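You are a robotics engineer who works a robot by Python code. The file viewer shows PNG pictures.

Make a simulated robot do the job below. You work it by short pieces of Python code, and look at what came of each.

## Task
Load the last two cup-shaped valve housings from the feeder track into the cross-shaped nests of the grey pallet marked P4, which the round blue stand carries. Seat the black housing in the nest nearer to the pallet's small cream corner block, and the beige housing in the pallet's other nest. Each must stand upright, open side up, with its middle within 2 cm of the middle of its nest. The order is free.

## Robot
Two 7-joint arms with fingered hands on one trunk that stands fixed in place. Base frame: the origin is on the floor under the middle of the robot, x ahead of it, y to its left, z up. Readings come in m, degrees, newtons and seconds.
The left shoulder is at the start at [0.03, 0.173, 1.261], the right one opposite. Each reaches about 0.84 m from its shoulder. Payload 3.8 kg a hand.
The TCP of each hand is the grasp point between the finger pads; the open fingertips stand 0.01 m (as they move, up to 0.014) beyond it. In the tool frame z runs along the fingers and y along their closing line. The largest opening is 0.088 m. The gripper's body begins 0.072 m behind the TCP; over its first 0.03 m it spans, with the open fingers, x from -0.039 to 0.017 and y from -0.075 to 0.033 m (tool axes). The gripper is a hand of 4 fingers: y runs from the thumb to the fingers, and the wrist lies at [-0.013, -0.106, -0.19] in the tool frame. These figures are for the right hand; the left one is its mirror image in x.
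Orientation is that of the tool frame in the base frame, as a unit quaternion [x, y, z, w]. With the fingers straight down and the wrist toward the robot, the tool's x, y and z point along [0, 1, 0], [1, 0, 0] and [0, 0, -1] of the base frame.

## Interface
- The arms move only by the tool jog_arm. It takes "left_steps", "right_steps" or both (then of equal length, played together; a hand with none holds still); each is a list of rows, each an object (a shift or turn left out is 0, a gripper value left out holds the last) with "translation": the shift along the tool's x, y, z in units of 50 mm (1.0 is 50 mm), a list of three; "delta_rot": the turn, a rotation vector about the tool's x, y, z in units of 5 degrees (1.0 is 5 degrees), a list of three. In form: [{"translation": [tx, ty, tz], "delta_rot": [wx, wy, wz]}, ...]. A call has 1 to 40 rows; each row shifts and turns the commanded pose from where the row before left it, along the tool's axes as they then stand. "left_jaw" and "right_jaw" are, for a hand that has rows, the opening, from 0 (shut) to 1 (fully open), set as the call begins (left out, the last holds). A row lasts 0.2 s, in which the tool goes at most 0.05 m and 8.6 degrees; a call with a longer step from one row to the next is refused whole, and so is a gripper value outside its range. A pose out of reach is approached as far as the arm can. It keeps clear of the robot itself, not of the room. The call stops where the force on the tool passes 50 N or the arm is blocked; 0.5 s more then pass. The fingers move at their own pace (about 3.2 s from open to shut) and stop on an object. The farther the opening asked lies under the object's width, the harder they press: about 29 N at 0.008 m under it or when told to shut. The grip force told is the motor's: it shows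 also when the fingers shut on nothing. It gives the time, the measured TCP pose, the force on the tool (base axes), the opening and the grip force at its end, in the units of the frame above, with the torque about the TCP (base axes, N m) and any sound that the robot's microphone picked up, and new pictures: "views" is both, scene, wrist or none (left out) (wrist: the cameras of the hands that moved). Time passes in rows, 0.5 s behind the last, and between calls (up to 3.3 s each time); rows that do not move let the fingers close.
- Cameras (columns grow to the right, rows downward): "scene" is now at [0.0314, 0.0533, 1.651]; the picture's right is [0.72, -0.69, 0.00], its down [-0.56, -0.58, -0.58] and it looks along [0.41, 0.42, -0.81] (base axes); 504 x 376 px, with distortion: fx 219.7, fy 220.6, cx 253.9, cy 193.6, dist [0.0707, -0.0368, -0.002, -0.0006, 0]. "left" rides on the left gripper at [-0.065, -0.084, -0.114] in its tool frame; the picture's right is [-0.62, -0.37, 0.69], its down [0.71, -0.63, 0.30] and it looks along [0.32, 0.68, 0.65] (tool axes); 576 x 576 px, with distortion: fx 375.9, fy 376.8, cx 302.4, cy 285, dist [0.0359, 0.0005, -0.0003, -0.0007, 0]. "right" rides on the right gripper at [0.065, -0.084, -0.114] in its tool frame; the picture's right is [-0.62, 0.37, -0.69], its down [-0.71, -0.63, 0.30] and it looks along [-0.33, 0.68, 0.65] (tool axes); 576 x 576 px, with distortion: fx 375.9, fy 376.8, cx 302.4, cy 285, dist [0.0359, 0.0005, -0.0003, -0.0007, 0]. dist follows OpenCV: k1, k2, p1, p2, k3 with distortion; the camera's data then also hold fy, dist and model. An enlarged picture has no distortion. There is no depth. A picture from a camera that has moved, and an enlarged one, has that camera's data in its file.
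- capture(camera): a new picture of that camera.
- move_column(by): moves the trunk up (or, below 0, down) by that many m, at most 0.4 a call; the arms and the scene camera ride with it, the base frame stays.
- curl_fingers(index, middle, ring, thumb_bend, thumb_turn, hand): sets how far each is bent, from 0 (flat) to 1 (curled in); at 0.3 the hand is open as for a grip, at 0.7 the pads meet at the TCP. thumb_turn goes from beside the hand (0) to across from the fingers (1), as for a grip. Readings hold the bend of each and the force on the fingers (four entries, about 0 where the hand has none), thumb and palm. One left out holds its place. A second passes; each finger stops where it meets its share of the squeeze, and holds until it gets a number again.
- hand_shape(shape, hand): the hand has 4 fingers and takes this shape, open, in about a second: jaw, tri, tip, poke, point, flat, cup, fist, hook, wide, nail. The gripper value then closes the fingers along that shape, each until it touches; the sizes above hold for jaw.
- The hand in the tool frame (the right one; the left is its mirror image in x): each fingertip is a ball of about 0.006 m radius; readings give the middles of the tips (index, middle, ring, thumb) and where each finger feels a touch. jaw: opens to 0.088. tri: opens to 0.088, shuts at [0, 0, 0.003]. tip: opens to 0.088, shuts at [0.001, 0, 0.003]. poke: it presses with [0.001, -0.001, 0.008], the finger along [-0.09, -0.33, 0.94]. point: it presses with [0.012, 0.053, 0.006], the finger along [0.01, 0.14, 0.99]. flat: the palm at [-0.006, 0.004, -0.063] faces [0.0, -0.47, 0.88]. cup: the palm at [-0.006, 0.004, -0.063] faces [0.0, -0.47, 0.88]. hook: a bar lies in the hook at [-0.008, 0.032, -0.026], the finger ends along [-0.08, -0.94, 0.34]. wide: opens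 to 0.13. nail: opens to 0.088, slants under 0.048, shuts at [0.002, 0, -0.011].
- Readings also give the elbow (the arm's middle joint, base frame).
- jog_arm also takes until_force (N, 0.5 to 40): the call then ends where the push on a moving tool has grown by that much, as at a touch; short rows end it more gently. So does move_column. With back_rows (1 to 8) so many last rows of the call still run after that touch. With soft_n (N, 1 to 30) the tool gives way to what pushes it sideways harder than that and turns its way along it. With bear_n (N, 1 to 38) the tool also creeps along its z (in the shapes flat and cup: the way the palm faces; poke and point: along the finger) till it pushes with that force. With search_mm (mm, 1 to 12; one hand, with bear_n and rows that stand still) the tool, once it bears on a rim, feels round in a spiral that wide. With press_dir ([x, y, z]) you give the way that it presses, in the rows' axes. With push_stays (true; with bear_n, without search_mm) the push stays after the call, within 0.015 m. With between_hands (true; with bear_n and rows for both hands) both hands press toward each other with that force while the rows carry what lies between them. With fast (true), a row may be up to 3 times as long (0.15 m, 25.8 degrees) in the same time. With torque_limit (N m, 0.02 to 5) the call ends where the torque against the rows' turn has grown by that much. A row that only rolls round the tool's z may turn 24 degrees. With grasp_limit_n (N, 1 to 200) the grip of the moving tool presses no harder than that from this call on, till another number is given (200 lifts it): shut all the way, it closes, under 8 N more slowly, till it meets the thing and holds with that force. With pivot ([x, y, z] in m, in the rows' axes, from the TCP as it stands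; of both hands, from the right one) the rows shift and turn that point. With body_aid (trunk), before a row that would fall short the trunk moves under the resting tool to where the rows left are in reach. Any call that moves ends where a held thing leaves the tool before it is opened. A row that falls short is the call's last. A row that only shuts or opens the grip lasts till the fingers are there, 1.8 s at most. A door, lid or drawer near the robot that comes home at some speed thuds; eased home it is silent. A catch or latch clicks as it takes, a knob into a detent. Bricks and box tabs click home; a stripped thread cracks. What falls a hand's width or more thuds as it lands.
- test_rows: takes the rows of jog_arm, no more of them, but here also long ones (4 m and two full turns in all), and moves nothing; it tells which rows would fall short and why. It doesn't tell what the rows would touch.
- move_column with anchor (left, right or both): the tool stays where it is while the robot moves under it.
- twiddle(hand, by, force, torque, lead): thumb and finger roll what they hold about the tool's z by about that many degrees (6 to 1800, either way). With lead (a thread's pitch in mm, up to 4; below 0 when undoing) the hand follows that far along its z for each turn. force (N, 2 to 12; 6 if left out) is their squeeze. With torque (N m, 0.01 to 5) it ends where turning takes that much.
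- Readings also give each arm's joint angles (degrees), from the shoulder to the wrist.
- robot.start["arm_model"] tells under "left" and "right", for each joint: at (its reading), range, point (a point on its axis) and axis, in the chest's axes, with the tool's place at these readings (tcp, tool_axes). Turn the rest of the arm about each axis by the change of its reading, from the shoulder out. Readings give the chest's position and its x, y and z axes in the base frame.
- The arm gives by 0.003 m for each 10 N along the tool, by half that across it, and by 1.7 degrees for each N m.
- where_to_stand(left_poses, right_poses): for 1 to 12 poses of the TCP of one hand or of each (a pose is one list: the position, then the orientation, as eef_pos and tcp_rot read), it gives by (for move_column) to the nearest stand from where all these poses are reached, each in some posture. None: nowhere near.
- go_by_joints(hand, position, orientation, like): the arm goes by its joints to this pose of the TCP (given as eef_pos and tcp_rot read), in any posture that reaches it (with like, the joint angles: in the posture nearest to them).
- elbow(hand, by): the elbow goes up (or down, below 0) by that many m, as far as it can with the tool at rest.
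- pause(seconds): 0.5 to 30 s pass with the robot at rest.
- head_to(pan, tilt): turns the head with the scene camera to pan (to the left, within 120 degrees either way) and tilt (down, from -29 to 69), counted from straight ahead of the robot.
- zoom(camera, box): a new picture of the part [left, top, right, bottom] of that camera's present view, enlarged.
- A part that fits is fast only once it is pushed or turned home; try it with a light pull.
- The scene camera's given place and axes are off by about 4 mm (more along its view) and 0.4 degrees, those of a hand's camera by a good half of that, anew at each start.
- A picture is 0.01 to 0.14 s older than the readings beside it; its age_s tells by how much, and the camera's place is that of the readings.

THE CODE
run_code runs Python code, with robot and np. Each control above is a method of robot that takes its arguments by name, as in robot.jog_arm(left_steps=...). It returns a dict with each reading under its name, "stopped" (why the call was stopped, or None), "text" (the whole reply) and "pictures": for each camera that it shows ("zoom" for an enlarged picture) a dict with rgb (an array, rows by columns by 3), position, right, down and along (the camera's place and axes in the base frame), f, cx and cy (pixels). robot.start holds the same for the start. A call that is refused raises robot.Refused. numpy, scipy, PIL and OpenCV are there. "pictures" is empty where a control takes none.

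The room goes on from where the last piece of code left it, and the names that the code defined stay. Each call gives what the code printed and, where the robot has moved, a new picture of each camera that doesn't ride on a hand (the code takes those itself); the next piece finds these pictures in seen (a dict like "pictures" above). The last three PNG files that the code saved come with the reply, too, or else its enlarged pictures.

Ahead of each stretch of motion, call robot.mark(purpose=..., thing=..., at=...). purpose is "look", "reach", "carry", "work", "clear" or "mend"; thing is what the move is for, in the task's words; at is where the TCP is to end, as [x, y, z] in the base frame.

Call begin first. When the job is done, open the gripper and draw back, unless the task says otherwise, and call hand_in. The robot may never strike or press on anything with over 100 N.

Request:
begin()

```text
The code runs in /workdir/runs/start0.
t: 0.0
left_eef_pos: [0.4141, 0.4281, 1.1481]
left_tcp_rot: [0.707, 0.707, 0.0, 0.0]
left_contact_force: [1.5, 0.6, 0.5]
left_moment: [0.01, 0.0, -0.01]
left_opening: 0.0876
left_grip_force: 0.0
left_shape: jaw
left_bend: [0.3, 0.3, 0.3, 0.3, 0.97]
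left_finger forces: [0.0, 0.0, 0.0, 0.0, 0.0, 0.0]
left_fingertips: [[-0.005, 0.0489, 0.0012], [0.009, 0.0496, 0.0032], [0.0226, 0.05, -0.0005], [0.0, -0.0492, 0.0012]]
left_joint angles: [38.5, 10.6, -0.6, 115.4, 36.1, 16.6, -77.2]
left_elbow: [0.1033, 0.3353, 1.5327]
right_eef_pos: [0.2935, 0.0455, 1.1113]
right_tcp_rot: [0.707, 0.707, -0.001, 0.001]
right_contact_force: [-0.9, -0.3, -0.8]
right_moment: [-0.02, -0.01, 0.02]
right_opening: 0.0874
right_grip_force: 0.1
right_shape: jaw
right_bend: [0.3, 0.3, 0.3, 0.3, 0.97]
right_finger forces: [0.1, 0.1, 0.1, 0.0, 0.0, 0.0]
right_fingertips: [[0.0046, 0.0494, 0.0017], [-0.0092, 0.0501, 0.0035], [-0.0235, 0.0501, 0.0004], [0.0001, -0.0509, 0.0007]]
right_joint angles: [-52.0, 30.7, 1.1, 143.3, -95.7, 41.0, 139.6]
right_elbow: [0.1489, -0.1192, 1.5586]
trunk travel left (down, up): [-0.268, 0.322]
chest position: [0.0017, 0.0003, 1.26]
chest axes: [[1.0, -0.0004, -0.0002], [0.0004, 1.0, -0.0001], [0.0002, 0.0001, 1.0]]
head pan, tilt: [46.1, 54.2]
at 0 s; pictures: scene
```

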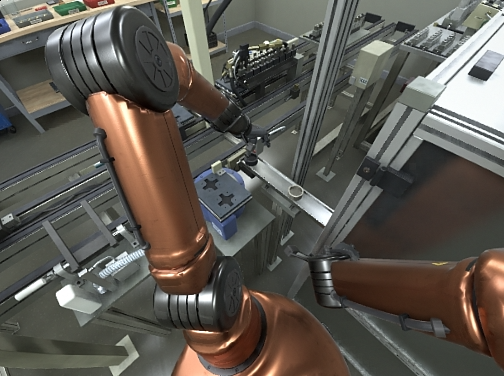

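```python
from PIL import Image
import json
def save(p,name,scale=1):
    im=Image.fromarray(p['rgb'])
    if scale!=1: im=im.resize((int(im.width*scale),int(im.height*scale)),Image.LANCZOS)
    im.save(name)
print(robot.start.keys())
p=robot.start['pictures']['scene']
print({k:v for k,v in p.items() if k!='rgb'})
z=robot.zoom(camera='scene',box=[180,110,340,270])
print(z['text'])
z1=z['pictures']['zoom']
print({k:v for k,v in z1.items() if k!='rgb'}, z1['rgb'].shape)
save(z1,'z1.png')
l=robot.capture(camera='left');r=robot.capture(camera='right')
L0=l['pictures']['left'];R0=r['pictures']['right']
save(L0,'l0.png');save(R0,'r0.png')
print({k:v for k,v in L0.items() if k!='rgb'})
print(robot.start['arm_model'])
```

```text
dict_keys(['stopped', 'text', 't', 'left_eef_pos', 'left_tcp_rot', 'left_contact_force', 'left_moment', 'left_opening', 'left_grip_force', 'left_shape', 'left_bend', 'left_finger forces', 'left_fingertips', 'left_joint angles', 'left_elbow', 'right_eef_pos', 'right_tcp_rot', 'right_contact_force', 'right_moment', 'right_opening', 'right_grip_force', 'right_shape', 'right_bend', 'right_finger forces', 'right_fingertips', 'right_joint angles', 'right_elbow', 'trunk travel left (down, up)', 'chest position', 'chest axes', 'head pan, tilt', 'pictures', 'arm_model'])
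{'position': array([0.0314, 0.0533, 1.651 ]), 'right': array([ 0.7208, -0.6931,  0.    ]), 'down': array([-0.5623, -0.5848, -0.5847]), 'along': array([ 0.4052,  0.4215, -0.8113]), 'f': 219.7, 'cx': 253.9, 'cy': 193.6, 'fy': 220.6, 'dist': array([ 0.0707, -0.0368, -0.002 , -0.0006,  0.    ]), 'model': 'radial', 'age_s': 0.109}
2.38 times; it has an f, cx and cy of its own
{'position': array([0.0314, 0.0533, 1.651 ]), 'right': array([ 0.7208, -0.6931,  0.    ]), 'down': array([-0.5623, -0.5848, -0.5847]), 'along': array([ 0.4052,  0.4215, -0.8113]), 'f': 523.8, 'cx': 237.5, 'cy': 196.1, 'age_s': 0.109} (376, 504, 3)
{'position': array([0.3298, 0.3647, 1.2609]), 'right': array([-0.3693, -0.6208, -0.6915]), 'down': array([-0.6294,  0.7145, -0.3055]), 'along': array([ 0.6837,  0.3224, -0.6547]), 'f': 375.9, 'cx': 302.4, 'cy': 285.0, 'fy': 376.8, 'dist': array([ 0.0359,  0.0005, -0.0003, -0.0007,  0.    ]), 'model': 'radial', 'age_s': 0.131}
{'left': {'at': [38.52, 10.62, -0.56, 115.4, 36.12, 16.58, -77.23], 'range': [[-129.0, 129.0], [-84.0, 118.0], [-147.0, 147.0], [2.0, 147.0], [-164.0, 164.0], [-115.0, 115.0], [-172.0, 172.0]], 'point': [[0.0298, 0.1191, -0.1483], [0.0298, 0.1733, 0.0003], [0.0437, 0.2163, 0.0858], [0.1033, 0.3351, 0.2716], [0.1793, 0.3837, 0.2248], [0.3062, 0.44, 0.0776], [0.3483, 0.44, 0.0217]], 'axis': [[-0.0002, 0.3428, 0.9394], [-0.6228, 0.735, -0.2683], [-0.144, -0.4447, -0.884], [-0.6303, 0.7299, -0.2645], [-0.6274, -0.2781, 0.7274], [-0.7787, 0.2215, -0.587], [-0.6019, 0.0001, 0.7986]], 'slides': [False, False, False, False, False, False, False], 'tcp': [0.4121, 0.4274, -0.1122], 'tool_axes': [[0.0004, 1.0, 0.0002], [1.0, -0.0004, 0.0001], [0.0001, 0.0002, -1.0]]}, 'right': {'at': [-52.0, 30.7, 1.11, 143.29, -95.69, 40.99, 139.59], 'range': [[-129.0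, 129.0], [-84.0, 118.0], [-147.0, 147.0], [2.0, 147.0], [-164.0, 164.0], [-115.0, 115.0], [-172.0, 172.0]], 'point': [[0.0298, -0.1194, -0.1483], [0.0298, -0.1736, 0.0002], [0.0601, -0.1656, 0.0917], [0.1493, -0.1177, 0.2965], [0.1759, -0.052, 0.2237], [0.1871, 0.034, 0.0409], [0.2292, 0.034, -0.015]], 'axis': [[0.0002, 0.343, -0.9393], [-0.788, 0.5783, 0.2111], [0.3141, 0.0829, 0.9458], [-0.7981, 0.5626, 0.2158], [0.0556, 0.4253, -0.9033], [-0.518, -0.7612, -0.3903], [0.6019, -0.0001, -0.7986]], 'slides': [False, False, False, False, False, False, False], 'tcp': [0.293, 0.0466, -0.1489], 'tool_axes': [[0.0003, 1.0, 0.0001], [1.0, -0.0003, 0.0001], [0.0001, 0.0001, -1.0]]}}
at 0 s; pictures: z1.png, l0.png, r0.png
```

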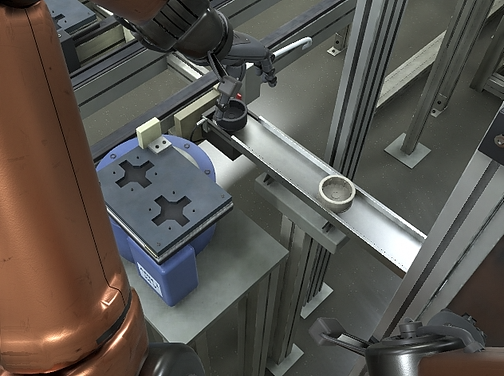

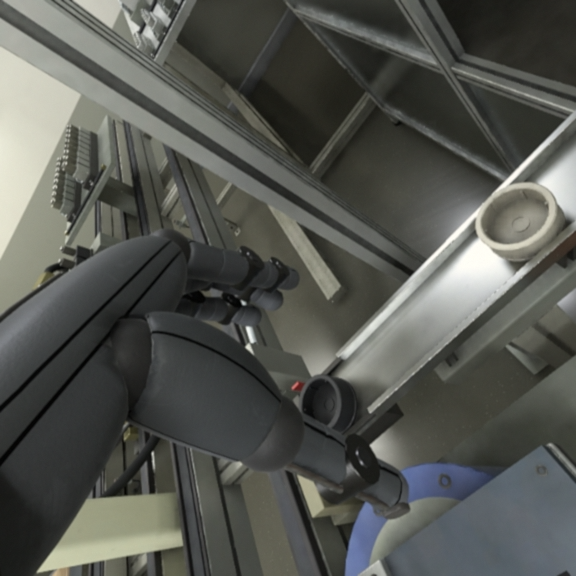

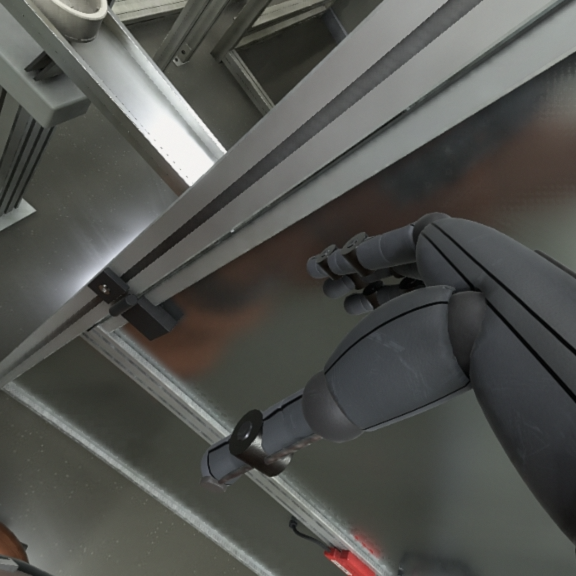

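```python
def zoom(cam,box,name=None,scale=2):
    p=robot.zoom(camera=cam,box=box)['pictures']['zoom']
    if name: save(p,name,scale)
    return p
zs_p=zoom('scene',[185,155,269,218],'a.png')
zs_b=zoom('scene',[215,130,299,193],'b.png')
zs_w=zoom('scene',[255,160,339,223],'c.png')
for p in (zs_p,zs_b,zs_w): print(p['f'],p['cx'],p['cy'],p['rgb'].shape)
```

```text
1320.8 412.2 230.4 (376, 504, 3)
1320.7 233.3 378.8 (376, 504, 3)
1319.0 -4.5 200.5 (376, 504, 3)
at 0 s; pictures: a.png, b.png, c.png
```

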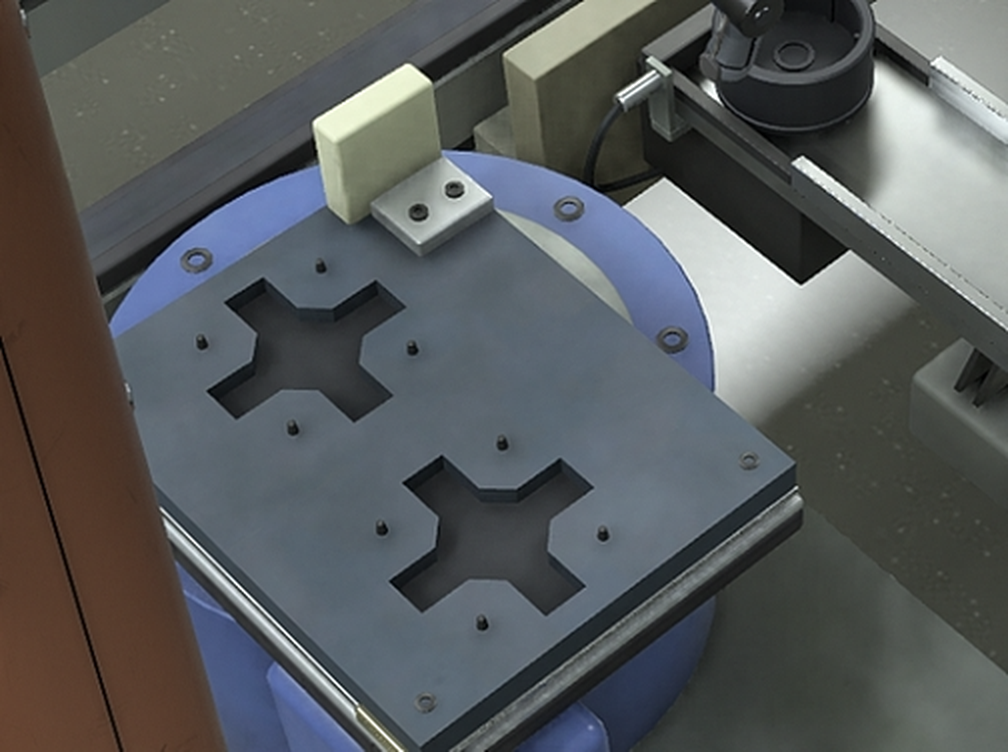

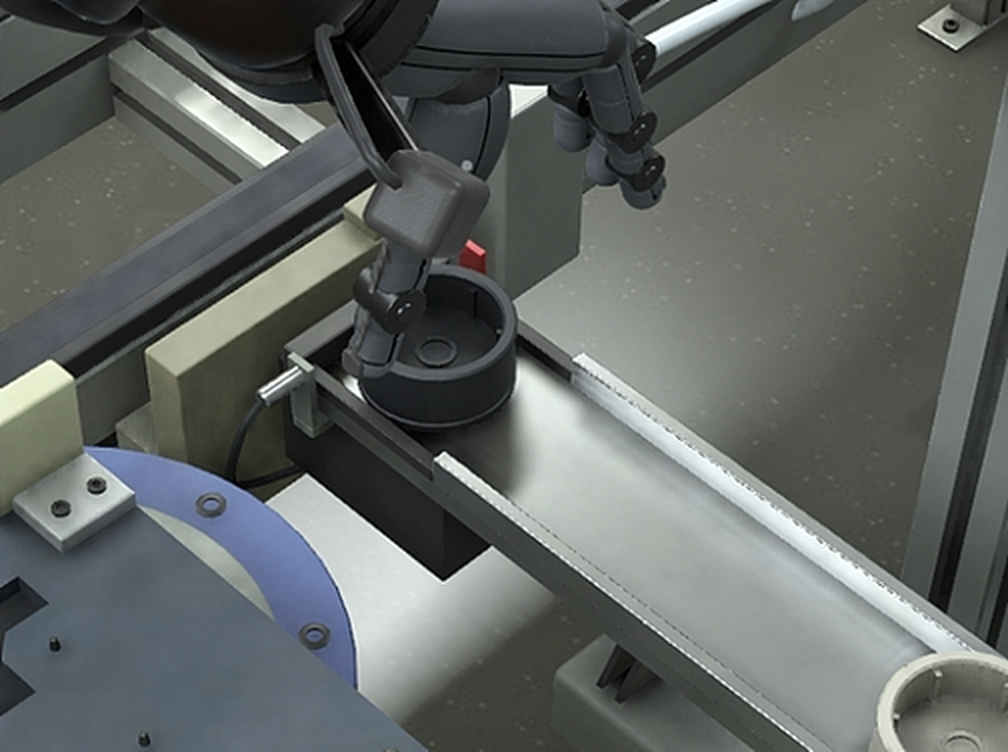

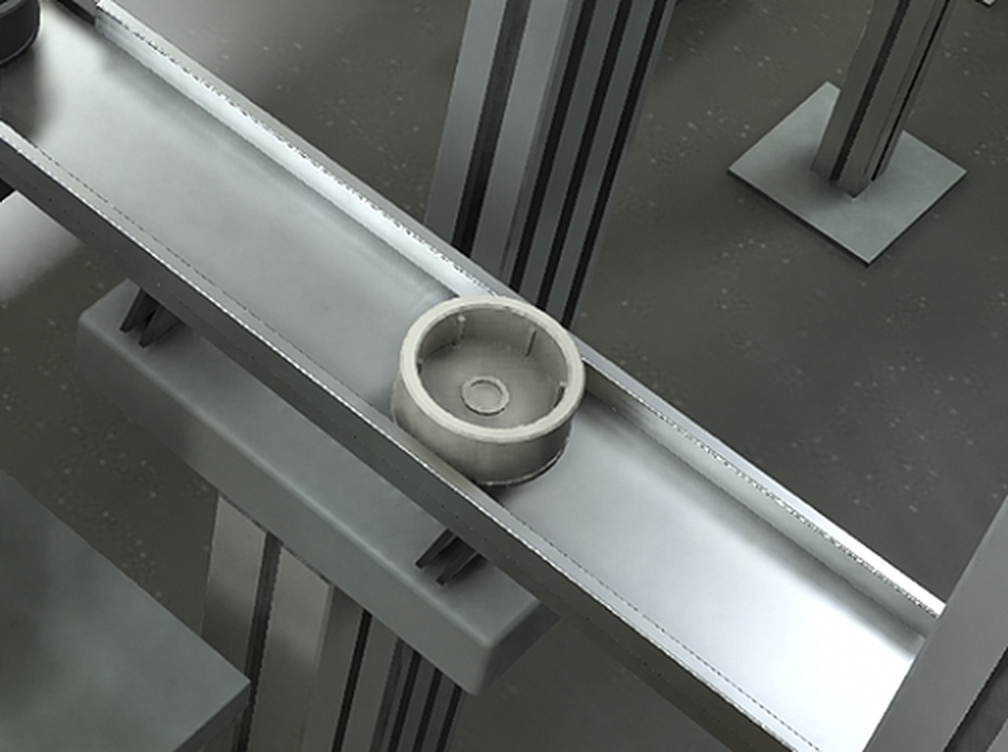

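```python
zl_w=zoom('left',[460,160,576,276],'a.png',1.5)
zl_b=zoom('left',[270,340,400,470],'b.png',1.5)
zl_p=zoom('left',[346,346,576,576],'c.png',1.5)
for p in (zl_w,zl_b,zl_p): print(p['f'],p['cx'],p['cy'],p['rgb'].shape)
```

```text
1887.0 -779.4 619.8 (576, 576, 3)
1669.6 143.7 -240.3 (576, 576, 3)
958.0 -109.3 -150.9 (576, 576, 3)
at 0 s; pictures: a.png, b.png, c.png
```

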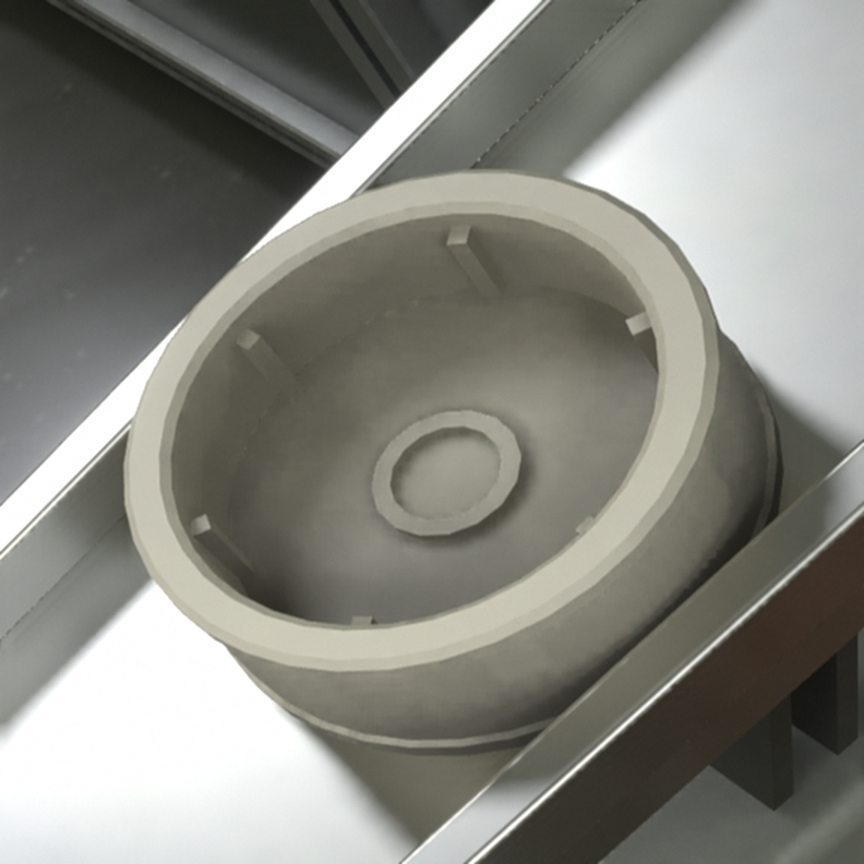

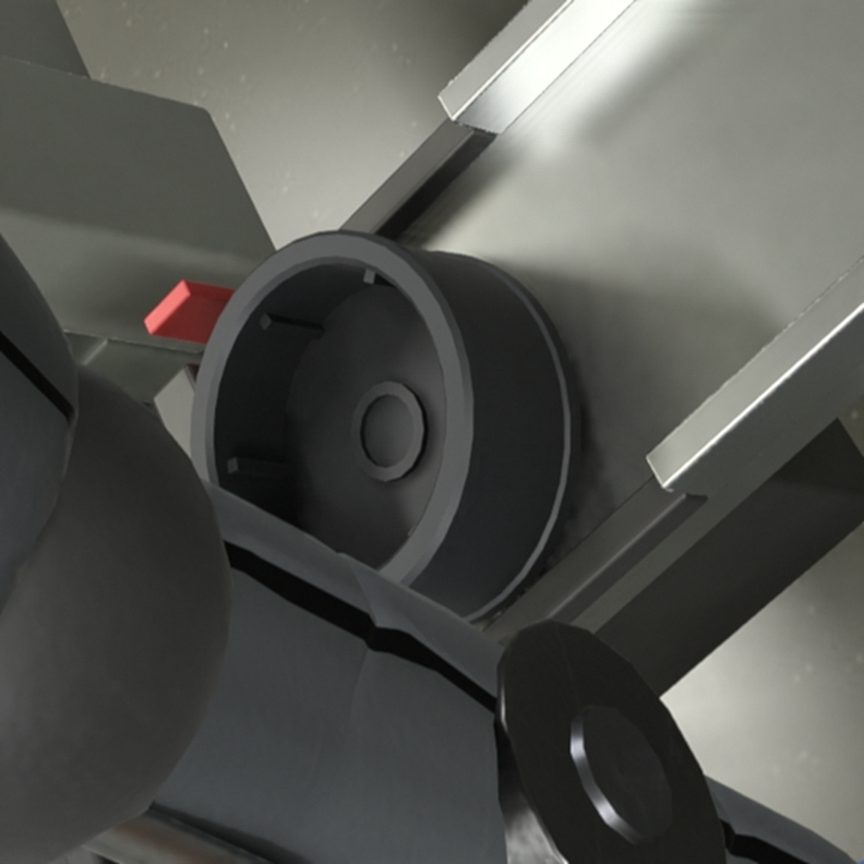

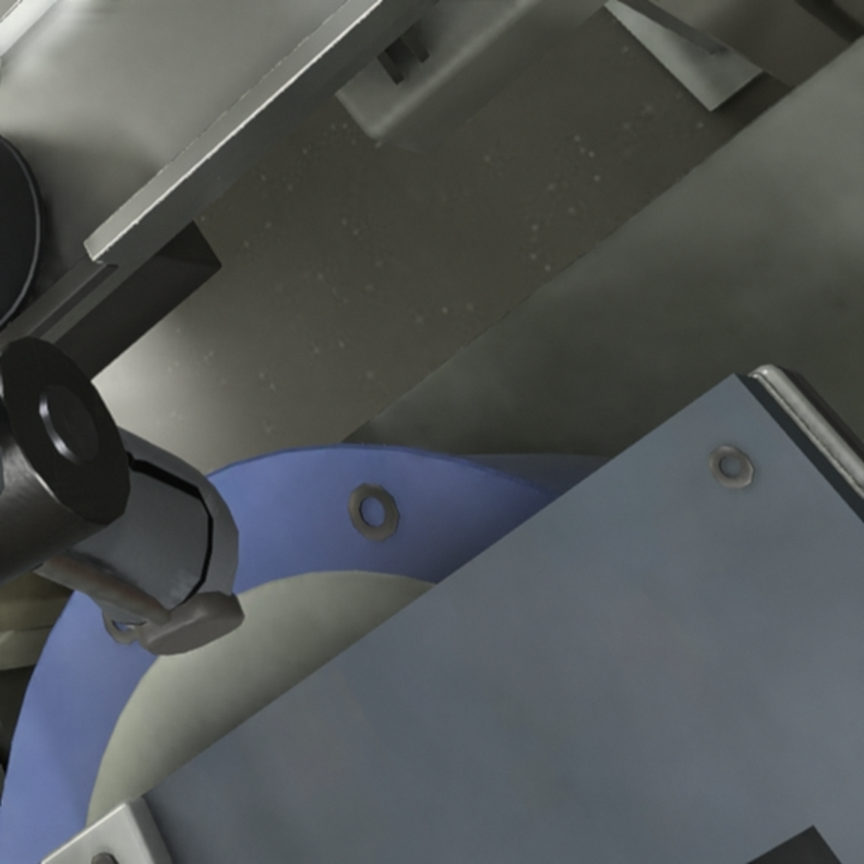

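```python
import cv2
from scipy.spatial.transform import Rotation as Rot
def ray(p,u,v,s=1):
    u=(u+0.5)/s-0.5; v=(v+0.5)/s-0.5
    if 'dist' in p and p.get('dist') is not None:
        K=np.array([[p['f'],0,p['cx']],[0,p['fy'],p['cy']],[0,0,1]])
        x,y=cv2.undistortPoints(np.array([[[u,v]]],float),K,np.array(p['dist']))[0,0]
    else:
        x=(u-p['cx'])/p['f']; y=(v-p['cy'])/p['f']
    d=p['right']*x+p['down']*y+p['along']
    return np.array(p['position']),d/np.linalg.norm(d)
def proj(p,X,s=1):
    d=np.array(X)-p['position']
    c=np.array([d@p['right'],d@p['down'],d@p['along']])
    x,y=c[0]/c[2],c[1]/c[2]
    if 'dist' in p and p.get('dist') is not None:
        k1,k2,p1,p2,k3=p['dist'];r2=x*x+y*y;k=1+k1*r2+k2*r2*r2
        x,y=x*k+2*p1*x*y+p2*(r2+2*x*x),y*k+p1*(r2+2*y*y)+2*p2*x*y
        u,v=p['f']*x+p['cx'],p['fy']*y+p['cy']
    else: u,v=p['f']*x+p['cx'],p['f']*y+p['cy']
    return np.array([(u+.5)*s-.5,(v+.5)*s-.5])
def tri(*rays):
    A=np.zeros((3,3));b=np.zeros(3)
    for o,d in rays:
        M=np.eye(3)-np.outer(d,d);A+=M;b+=M@o
    X=np.linalg.solve(A,b)
    return X.round(4),[round(float(np.linalg.norm(np.cross(X-o,d))),4) for o,d in rays]
def onz(r,z):
    o,d=r; return (o+d*(z-o[2])/d[2]).round(4)
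print('beige ring',tri(ray(zs_w,485,394,2),ray(zl_w,447,473,1.5)))
print('black ring',tri(ray(zs_b,436,351,2),ray(zl_b,389,431,1.5)))
print('pallet corner',tri(ray(zs_p,795,461,2),ray(zl_p,735,374,1.5)))
print('pallet ring',tri(ray(zs_p,749,460,2),ray(zl_p,732,466,1.5)))
print('stand ring',tri(ray(zs_p,672,339,2),ray(zl_p,374,512,1.5)))
print('rail near end',tri(ray(zs_b,444,452,2),ray(zl_b,647,458,1.5)))
print('rail far end',tri(ray(zs_b,583,353,2),ray(zl_b,439,96,1.5)))
print('red',tri(ray(zs_b,470,240,2),ray(zl_b,145,321,1.5)))
zr=zoom('right',[0,0,144,144],'a.png',1.5)
zs=zoom('scene',[190,200,274,263],'b.png',2)
zs=zoom('scene',[250,100,450,300],'c.png',2)
```

```text
beige ring (array([0.5191, 0.316 , 0.9265]), [0.0025, 0.0025])
black ring (array([0.5402, 0.5983, 0.8933]), [0.0015, 0.0015])
pallet corner (array([0.3783, 0.4263, 0.9444]), [0.0014, 0.0014])
pallet ring (array([0.3677, 0.4375, 0.9438]), [0.0012, 0.0012])
stand ring (array([0.4037, 0.5188, 0.9024]), [0.0011, 0.0011])
rail near end (array([0.4961, 0.5471, 0.9082]), [0.0015, 0.0015])
rail far end (array([0.5603, 0.5373, 0.9252]), [0.0023, 0.0023])
red (array([0.6866, 0.7311, 0.7688]), [0.0014, 0.0014])
at 0 s; pictures: a.png, b.png, c.png
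```

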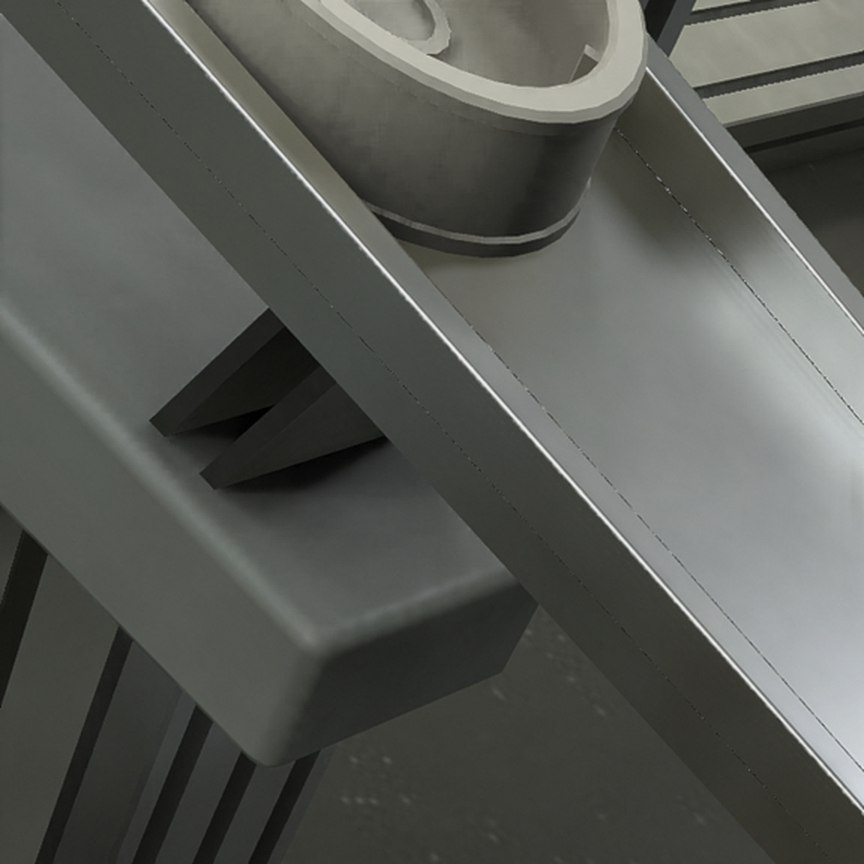

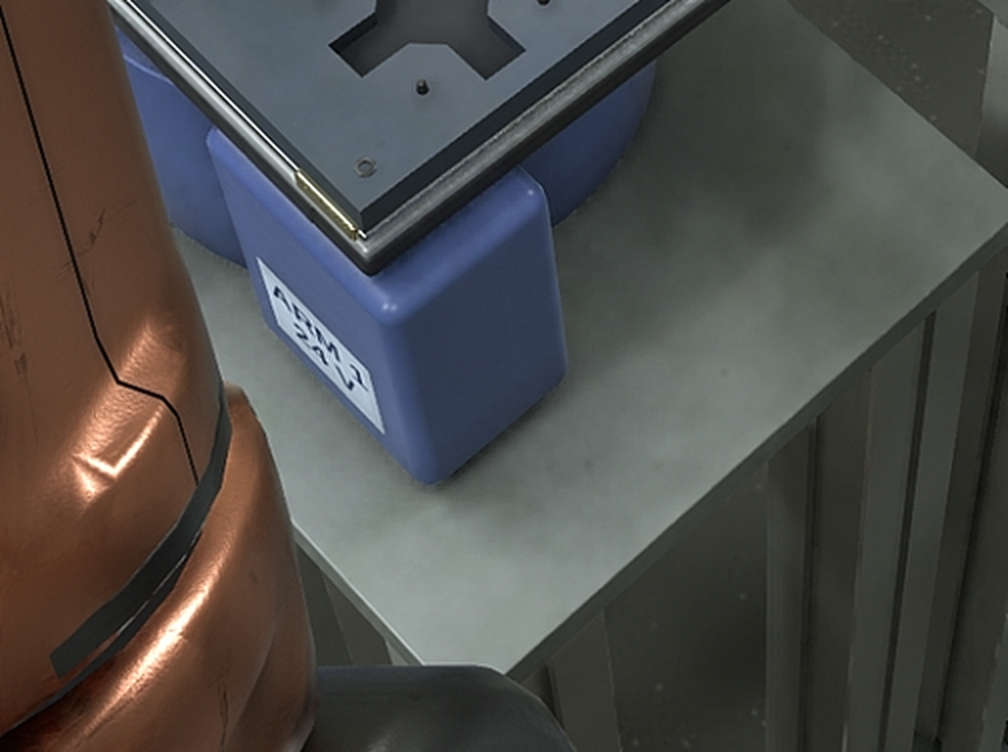

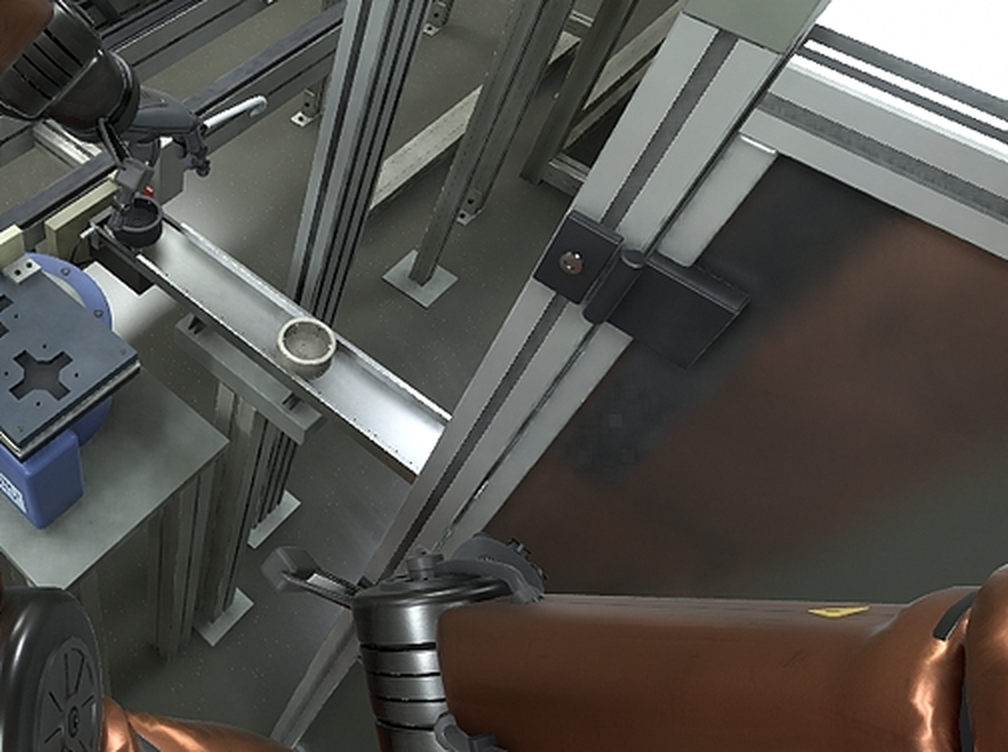

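```python
from scipy.optimize import least_squares
from scipy.ndimage import map_coordinates, gaussian_filter
from PIL import ImageDraw
def circ(c,r,n=72):
    a=np.linspace(0,2*np.pi,n,endpoint=False)
    return np.c_[c[0]+r*np.cos(a),c[1]+r*np.sin(a),np.full(n,c[2])]
def overlay(p,name,s,circles=(),pts=()):
    im=Image.fromarray(p['rgb']);im=im.resize((int(im.width*s),int(im.height*s)),Image.LANCZOS);d=ImageDraw.Draw(im)
    for c,r,col in circles:
        for X in circ(c,r):
            u,v=proj(p,X,s); d.ellipse([u-1,v-1,u+1,v+1],fill=col)
    for X in pts:
        u,v=proj(p,X,s); d.line([u-5,v,u+5,v],fill='red');d.line([u,v-5,u,v+5],fill='red')
    im.save(name)
def fitc(p,pts,s,z):
    P=np.array([onz(ray(p,u,v,s),z) for u,v in pts])[:,:2]
    f=lambda q:np.linalg.norm(P-q[:2],axis=1)-q[2]
    r=least_squares(f,[*P.mean(0),0.03]);return r.x.round(4),float(np.abs(r.fun).max().round(4))
# outer top edge
w_l=[(124,480),(150,378),(245,258),(365,191),(490,170),(600,190),(680,254),(718,365),(700,447),(640,533),(545,610),(440,655),(330,668),(225,641),(150,575)]
w_s=[(399,366),(412,327),(450,302),(490,296),(540,308),(575,342),(585,378),(570,415),(535,437),(495,443),(450,433),(412,403)]
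w_r=[(262,0),(330,48),(420,93),(520,121),(570,124),(615,112),(640,80),(647,40)]
b_l=[(192,430),(205,350),(240,286),(290,243),(340,230),(400,246),(445,298),(470,370),(472,440),(455,510),(412,582)]
b_s=[(436,264),(475,272),(505,293),(517,322),(507,352),(478,373),(440,381),(400,375)]
for z in (0.93,0.94,0.95,0.955,0.96,0.97):
    print(z,'W l',fitc(zl_w,w_l,1.5,z),'s',fitc(zs_w,w_s,2,z),'r',fitc(zr,w_r,1.5,z))
for z in (0.92,0.93,0.94,0.95,0.955,0.96,0.97):
    print(z,'B l',fitc(zl_b,b_l,1.5,z),'s',fitc(zs_b,b_s,2,z))
# hand tips seen from the scene camera
st=robot.start
Rl=Rot.from_quat(st['left_tcp_rot']);tips=np.array(st['left_eef_pos'])+Rl.apply(st['left_fingertips'])
overlay(zs_b,'a.png',2,pts=tips)
overlay(L0,'b.png',1.5,pts=tips)
```

```text
0.93 W l (array([0.5296, 0.3137, 0.032 ]), 0.0003) s (array([0.5239, 0.3201, 0.0314]), 0.001) r (array([0.5432, 0.3285, 0.038 ]), 0.0005)
0.94 W l (array([0.5236, 0.3153, 0.031 ]), 0.0003) s (array([0.517 , 0.3164, 0.031 ]), 0.0009) r (array([0.5319, 0.3211, 0.0367]), 0.0005)
0.95 W l (array([0.5175, 0.3168, 0.0301]), 0.0003) s (array([0.5102, 0.3127, 0.0305]), 0.0009) r (array([0.5206, 0.3138, 0.0354]), 0.0005)
0.955 W l (array([0.5145, 0.3176, 0.0296]), 0.0003) s (array([0.5068, 0.3108, 0.0303]), 0.0009) r (array([0.515 , 0.3101, 0.0348]), 0.0004)
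0.96 W l (array([0.5115, 0.3183, 0.0291]), 0.0003) s (array([0.5034, 0.309 , 0.0301]), 0.0009) r (array([0.5093, 0.3064, 0.0341]), 0.0004)
0.97 W l (array([0.5055, 0.3199, 0.0281]), 0.0003) s (array([0.4965, 0.3053, 0.0296]), 0.0009) r (array([0.498 , 0.299 , 0.0327]), 0.0004)
0.92 B l (array([0.5357, 0.591 , 0.0328]), 0.0002) s (array([0.532 , 0.5916, 0.0316]), 0.0004)
0.93 B l (array([0.5297, 0.5843, 0.0318]), 0.0002) s (array([0.5252, 0.5842, 0.0311]), 0.0004)
0.94 B l (array([0.5236, 0.5777, 0.0309]), 0.0003) s (array([0.5184, 0.5768, 0.0307]), 0.0004)
0.95 B l (array([0.5176, 0.5711, 0.0299]), 0.0003) s (array([0.5115, 0.5695, 0.0303]), 0.0003)
0.955 B l (array([0.5146, 0.5678, 0.0294]), 0.0002) s (array([0.5081, 0.5658, 0.03  ]), 0.0004)
0.96 B l (array([0.5116, 0.5644, 0.0289]), 0.0002) s (array([0.5047, 0.5621, 0.0298]), 0.0004)
0.97 B l (array([0.5056, 0.5578, 0.028 ]), 0.0002) s (array([0.4978, 0.5548, 0.0294]), 0.0003)
at 0 s; pictures: a.png, b.png
```

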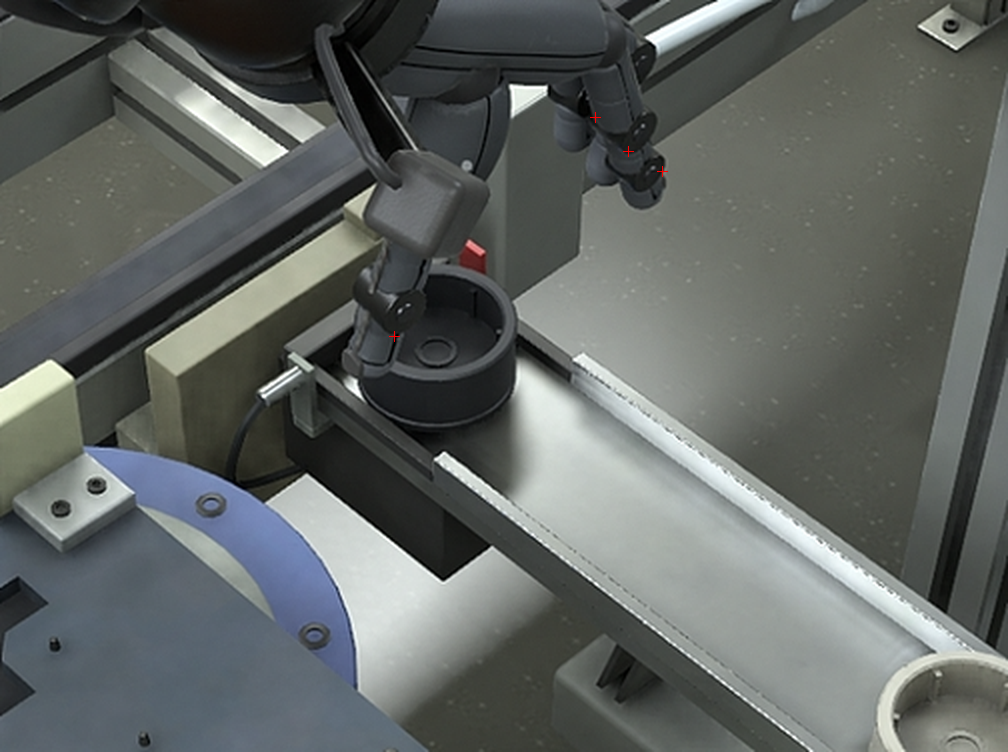

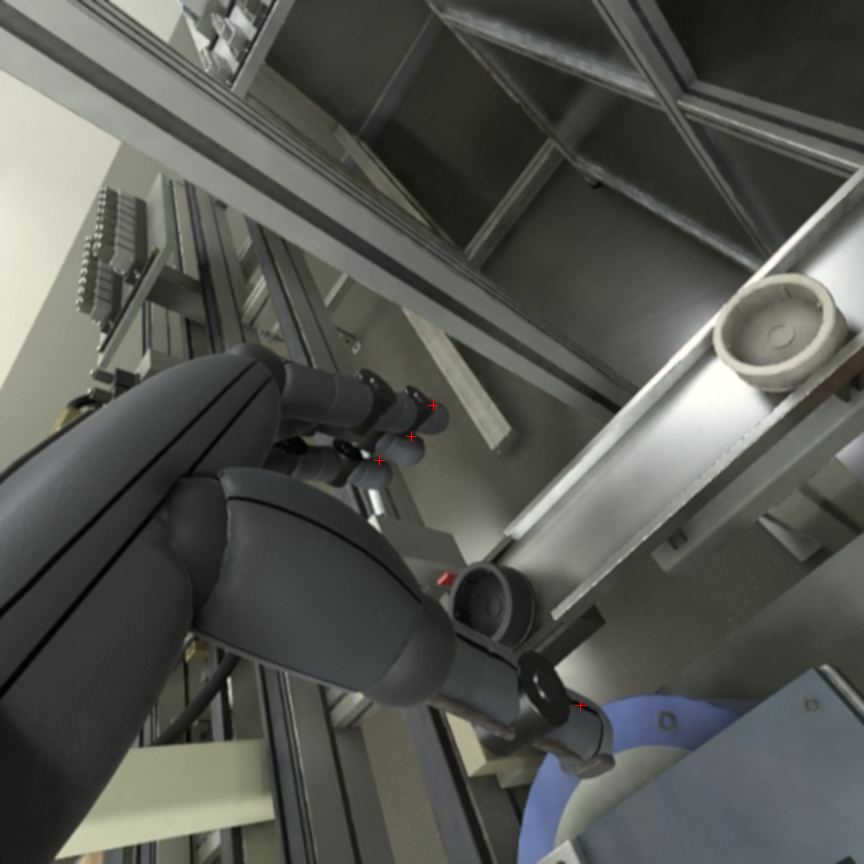

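```python
zl_f=zoom('left',[215,235,315,335]);overlay(zl_f,'a.png',1.5,pts=tips)
zl_t=zoom('left',[325,425,425,525]);overlay(zl_t,'b.png',1.5,pts=tips)
Rr=Rot.from_quat(st['right_tcp_rot']);tipsr=np.array(st['right_eef_pos'])+Rr.apply(st['right_fingertips'])
zr_f=zoom('right',[290,225,390,325]);overlay(zr_f,'c.png',1.5,pts=tipsr)
```

```text
at 0 s; pictures: a.png, b.png, c.png
```

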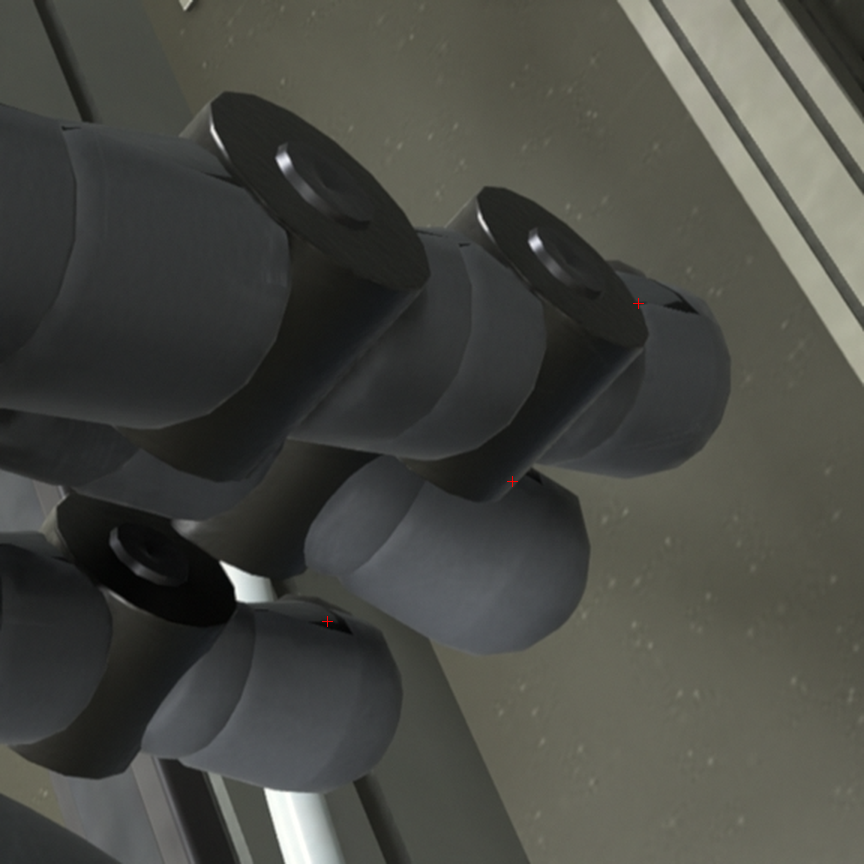

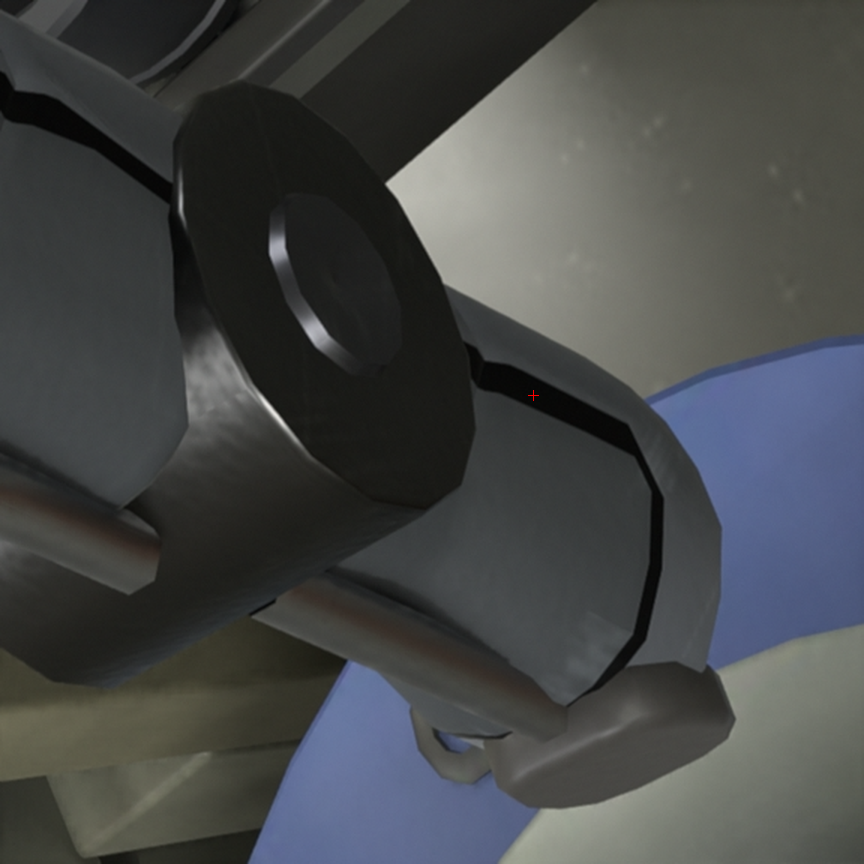

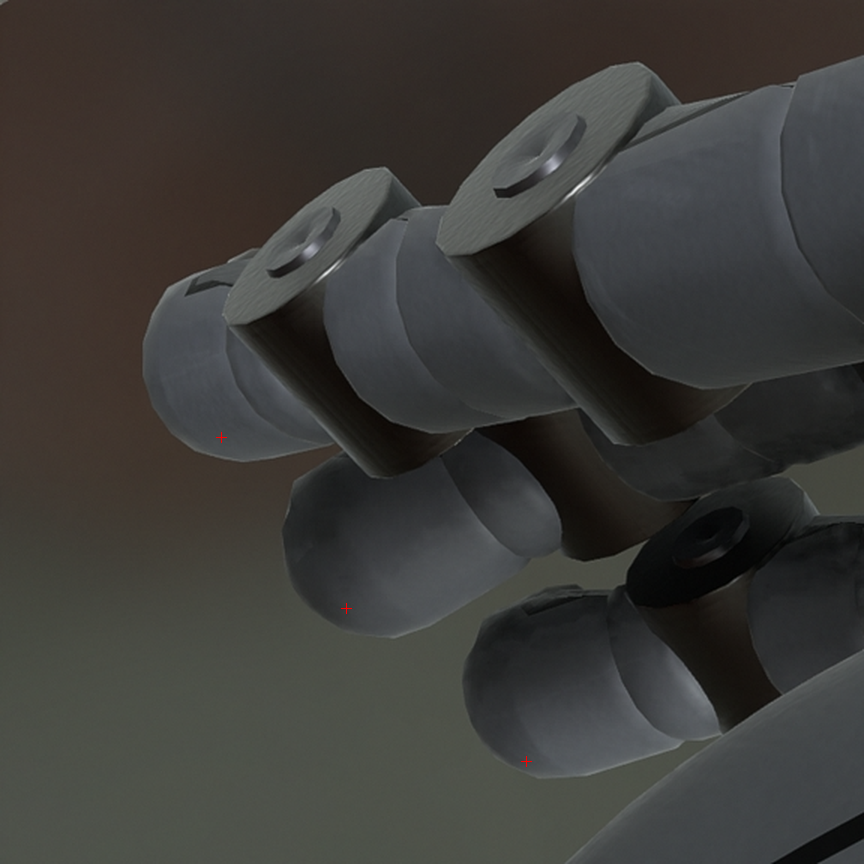

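```python
def corr(p,d):
    # d: translation (cam axes) 3, rotvec (cam axes) 3
    M=np.c_[p['right'],p['down'],p['along']]
    q=dict(p);q['position']=p['position']+M@d[:3]
    M2=M@Rot.from_rotvec(d[3:]).as_matrix()
    q['right'],q['down'],q['along']=M2.T
    return q
def ang(p,X,u,v,s):
    o,d=ray(p,u,v,s);e=X-o;e/=np.linalg.norm(e)
    return np.cross(d,e)
known=[('l',zl_f,tips[0],633,380,1.5),('l',zl_f,tips[1],495,558,1.5),('l',zl_f,tips[2],306,697,1.5),('l',zl_t,tips[3],555,550,1.5),
 ('r',zr_f,tipsr[0],240,365,1.5),('r',zr_f,tipsr[1],380,542,1.5),('r',zr_f,tipsr[2],560,682,1.5),
 ('s',zs_b,tips[0],641,192,2),('s',zs_b,tips[1],603,168,2),('s',zs_b,tips[2],572,134,2),('s',zs_b,tips[3],372,355,2)]
free={'wring':[('s',zs_w,485,394,2),('l',zl_w,447,473,1.5)],
'bring':[('s',zs_b,436,351,2),('l',zl_b,389,431,1.5)],
'pc':[('s',zs_p,795,461,2),('l',zl_p,735,374,1.5)],
'pr':[('s',zs_p,749,460,2),('l',zl_p,732,466,1.5)],
'sr':[('s',zs_p,672,339,2),('l',zl_p,374,512,1.5)],
'nestc':[('s',zs_p,594,487,2),('l',zl_p,813,826,1.5)],
'railn':[('s',zs_b,444,452,2),('l',zl_b,647,458,1.5)],
'railf':[('s',zs_b,583,353,2),('l',zl_b,439,96,1.5)],
'blk':[('s',zs_b,443,581,2),('l',zl_p,221,266,1.5)],
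'spr':[('s',zs_w,437,581,2),('l',zl_w,841,756,1.5),('r',zr,199,474,1.5)],
}
del free['nestc']; del free['spr']
rims=[('w','l',zl_w,w_l,1.5),('w','s',zs_w,w_s,2),('w','r',zr,w_r,1.5),('b','l',zl_b,b_l,1.5),('b','s',zs_b,b_s,2)]
names=list(free)
def unpack(x):
    D={'s':x[0:6],'l':x[6:12],'r':x[12:18]};C={'w':x[18:21],'b':x[21:24]};R=x[24]
    P={n:x[25+3*i:28+3*i] for i,n in enumerate(names)}
    return D,C,R,P
def res(x,level):
    D,C,R,P=unpack(x);r=[]
    r+=list(D['s'][:3]/np.array([.003,.003,.005]))+list(D['s'][3:]/np.radians(.3))
    for k in 'lr': r+=list(D[k][:3]/.002)+list(D[k][3:]/np.radians(.2))
    for k,p,X,u,v,s in known:
        q=corr(p,D[k]);r+=list(ang(q,X,u,v,s)*np.linalg.norm(X-q['position'])/(0.0015 if k=='s' else 0.0008))
    for n in names:
        for k,p,u,v,s in free[n]: r+=list(ang(corr(p,D[k]),P[n],u,v,s)/0.0008)
    for c,k,p,pts,s in rims:
        q=corr(p,D[k])
        for u,v in pts:
            o,d=ray(q,u,v,s);X=o+d*(C[c][2]-o[2])/d[2]
            r.append((np.linalg.norm(X[:2]-C[c][:2])-R)/(0.001 if k=='r' else 0.0005))
    if level: r.append((C['w'][2]-C['b'][2])/0.0005);r.append((P['wring'][2]-P['bring'][2])/0.0005)
    r+=list((P['wring'][:2]-C['w'][:2])/0.0005)+list((P['bring'][:2]-C['b'][:2])/0.0005)
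    return np.array(r)
x0=np.r_[np.zeros(18),.52,.316,.945,.52,.577,.945,.031,np.concatenate([tri(*[ray(p,u,v,s) for k,p,u,v,s in free[n]])[0] for n in names])]
for level in (0,1):
    sol=least_squares(res,x0,args=(level,));D,C,R,P=unpack(sol.x)
    print('cost',sol.cost)
    for k in D: print(k,D[k][:3].round(4),np.degrees(D[k][3:]).round(2))
    print({k:v.round(4) for k,v in C.items()},R);print({k:v.round(4) for k,v in P.items()})
```

```text
cost 29.165079868726167
s [ 0.0024 -0.0033 -0.0073] [-0.04  0.33 -0.02]
l [ 0.0007 -0.0037  0.0021] [ 0.11 -0.06  0.22]
r [-0.0012  0.0036 -0.0001] [-0.07 -0.12  0.18]
{'w': array([0.5275, 0.3129, 0.9386]), 'b': array([0.53  , 0.5776, 0.9368])} 0.03123438383954834
{'wring': array([0.5273, 0.3129, 0.9228]), 'bring': array([0.53  , 0.5776, 0.9206]), 'pc': array([0.3825, 0.4225, 0.949 ]), 'pr': array([0.3718, 0.4336, 0.9487]), 'sr': array([0.4066, 0.5121, 0.9114]), 'railn': array([0.4938, 0.5354, 0.9244]), 'railf': array([0.5687, 0.5361, 0.9231]), 'blk': array([0.4995, 0.5421, 0.8383])}
cost 29.55336755079706
s [ 0.0026 -0.0029 -0.0073] [0.   0.31 0.02]
l [ 0.0008 -0.0037  0.0021] [ 0.11 -0.09  0.25]
r [-0.0012  0.0036 -0.0002] [-0.07 -0.12  0.18]
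{'w': array([0.5275, 0.3131, 0.9385]), 'b': array([0.5291, 0.5768, 0.9385])} 0.031204246197960212
{'wring': array([0.5274, 0.313 , 0.9225]), 'bring': array([0.529 , 0.5767, 0.9225]), 'pc': array([0.3824, 0.4226, 0.9492]), 'pr': array([0.3718, 0.4337, 0.9489]), 'sr': array([0.4066, 0.5121, 0.9118]), 'railn': array([0.4935, 0.5353, 0.9251]), 'railf': array([0.5684, 0.536 , 0.9236]), 'blk': array([0.4993, 0.5421, 0.8388])}
at 0 s; pictures: none, as the robot has not moved
```

```python
D0={k:v.copy() for k,v in D.items()};C0={k:v.copy() for k,v in C.items()}
cs=lambda p:corr(p,D0['s']);cl=lambda p:corr(p,D0['l']);cr=lambda p:corr(p,D0['r'])
zp=0.949
for nm,pins in (('N1',[(321,270),(412,352),(293,432),(201,346)]),('N2',[(502,447),(602,538),(482,627),(381,531)])):
    Q=np.array([onz(ray(cs(zs_p),u,v,2),zp) for u,v in pins]);print(nm,Q,Q.mean(0),np.linalg.norm(Q-Q.mean(0),axis=1))
for nm,pins in (('N1c',[(264,277),(224,303),(378,280),(406,305),(393,397),(354,422),(237,419),(206,391)]),('N2c',[(443,455),(402,483),(561,458),(594,487),(586,587),(546,615),(421,612),(388,582)])):
    Q=np.array([onz(ray(cs(zs_p),u,v,2),zp) for u,v in pins]);print(nm,Q.mean(0),np.linalg.norm(Q-Q.mean(0),axis=1))
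print('cream base',onz(ray(cs(zs_p),350,224,2),zp),onz(ray(cs(zs_p),326,205,2),zp))
for z in (0.98,0.99,1.0,1.01): print(z,onz(ray(cs(zs_p),336,140,2),z),onz(ray(cs(zs_p),432,84,2),z))
print('pallet corners',onz(ray(cs(zs_p),420,745,2),zp))
w=C0['w'];b=C0['b']
overlay(cl(zl_w),'a.png',1.5,[(w,R,'red'),([w[0],w[1],0.908],0.032,'cyan')])
overlay(cl(zl_b),'b.png',1.5,[(b,R,'red'),([b[0],b[1],0.908],0.032,'cyan')])
overlay(cr(zr),'c.png',1.5,[(w,R,'red'),([w[0],w[1],0.908],0.032,'cyan')])
for z in (0.91,0.915,0.92,0.925):
    print(z,'end corner',onz(ray(cs(zs_b),283,348,2),z),onz(ray(cs(zs_b),352,304,2),z),'low rail',onz(ray(cs(zs_b),433,478,2),z),onz(ray(cl(zl_b),450,122,1.5),z),onz(ray(cl(zl_b),655,478,1.5),z))
# post
for cam,p,pts in (('s',cs(robot.start['pictures']['scene']),[(327,0),(356,0),(307,160),(315,165)]),('l',cl(L0),[(20,0),(0,45),(425,255),(405,280)])):
    for u,v in pts:
        o,d=ray(p,u,v);print(cam,o[:2].round(3),np.degrees(np.arctan2(d[1],d[0])).round(1))
```

```text
N1 [[0.3203 0.5967 0.949 ]
 [0.3202 0.5462 0.949 ]
 [0.2703 0.5472 0.949 ]
 [0.27   0.5982 0.949 ]] [0.2952   0.572075 0.949   ] [0.03516249 0.03597938 0.03519624 0.03629815]
N2 [[0.3165 0.4942 0.949 ]
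 [0.3164 0.4437 0.949 ]
 [0.2665 0.4444 0.949 ]
 [0.2665 0.4955 0.949 ]] [0.291475 0.46945  0.949   ] [0.03519678 0.03583738 0.03537306 0.03608813]
N1c [0.2956625 0.5721125 0.949    ] [0.03674587 0.03701539 0.03684534 0.03698377 0.0373442  0.03663344
 0.03636814 0.03711754]
N2c [0.2919375 0.469525  0.949    ] [0.03664201 0.0371688  0.0365768  0.03693236 0.03744789 0.03657461
 0.03648047 0.03721135]
cream base [0.3407 0.6064 0.949 ] [0.34   0.6194 0.949 ]
0.98 [0.3475 0.6158 0.98  ] [0.3884 0.6136 0.98  ]
0.99 [0.3428 0.6075 0.99  ] [0.3831 0.6053 0.99  ]
1.0 [0.3382 0.5992 1.    ] [0.3779 0.597  1.    ]
1.01 [0.3335 0.5908 1.01  ] [0.3726 0.5887 1.01  ]
pallet corners [0.2254 0.4246 0.949 ]
0.91 end corner [0.4955 0.6287 0.91  ] [0.5316 0.6278 0.91  ] low rail [0.491  0.5385 0.91  ] [0.5723 0.5437 0.91  ] [0.4973 0.5436 0.91  ]
0.915 end corner [0.4924 0.6248 0.915 ] [0.5282 0.624  0.915 ] low rail [0.4879 0.5352 0.915 ] [0.5689 0.5412 0.915 ] [0.495 0.541 0.915]
0.92 end corner [0.4893 0.621  0.92  ] [0.5249 0.6201 0.92  ] low rail [0.4848 0.5319 0.92  ] [0.5655 0.5386 0.92  ] [0.4927 0.5384 0.92  ]
0.925 end corner [0.4862 0.6171 0.925 ] [0.5215 0.6163 0.925 ] low rail [0.4818 0.5287 0.925 ] [0.5621 0.536  0.925 ] [0.4903 0.5359 0.925 ]
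s [0.032 0.05 ] 31.7
s [0.032 0.05 ] 26.4
s [0.032 0.05 ] 27.0
s [0.032 0.05 ] 23.9
l [0.333 0.362] 9.9
l [0.333 0.362] 14.8
l [0.333 0.362] 6.0
l [0.333 0.362] 13.7
at 0 s; pictures: a.png, b.png, c.png
```

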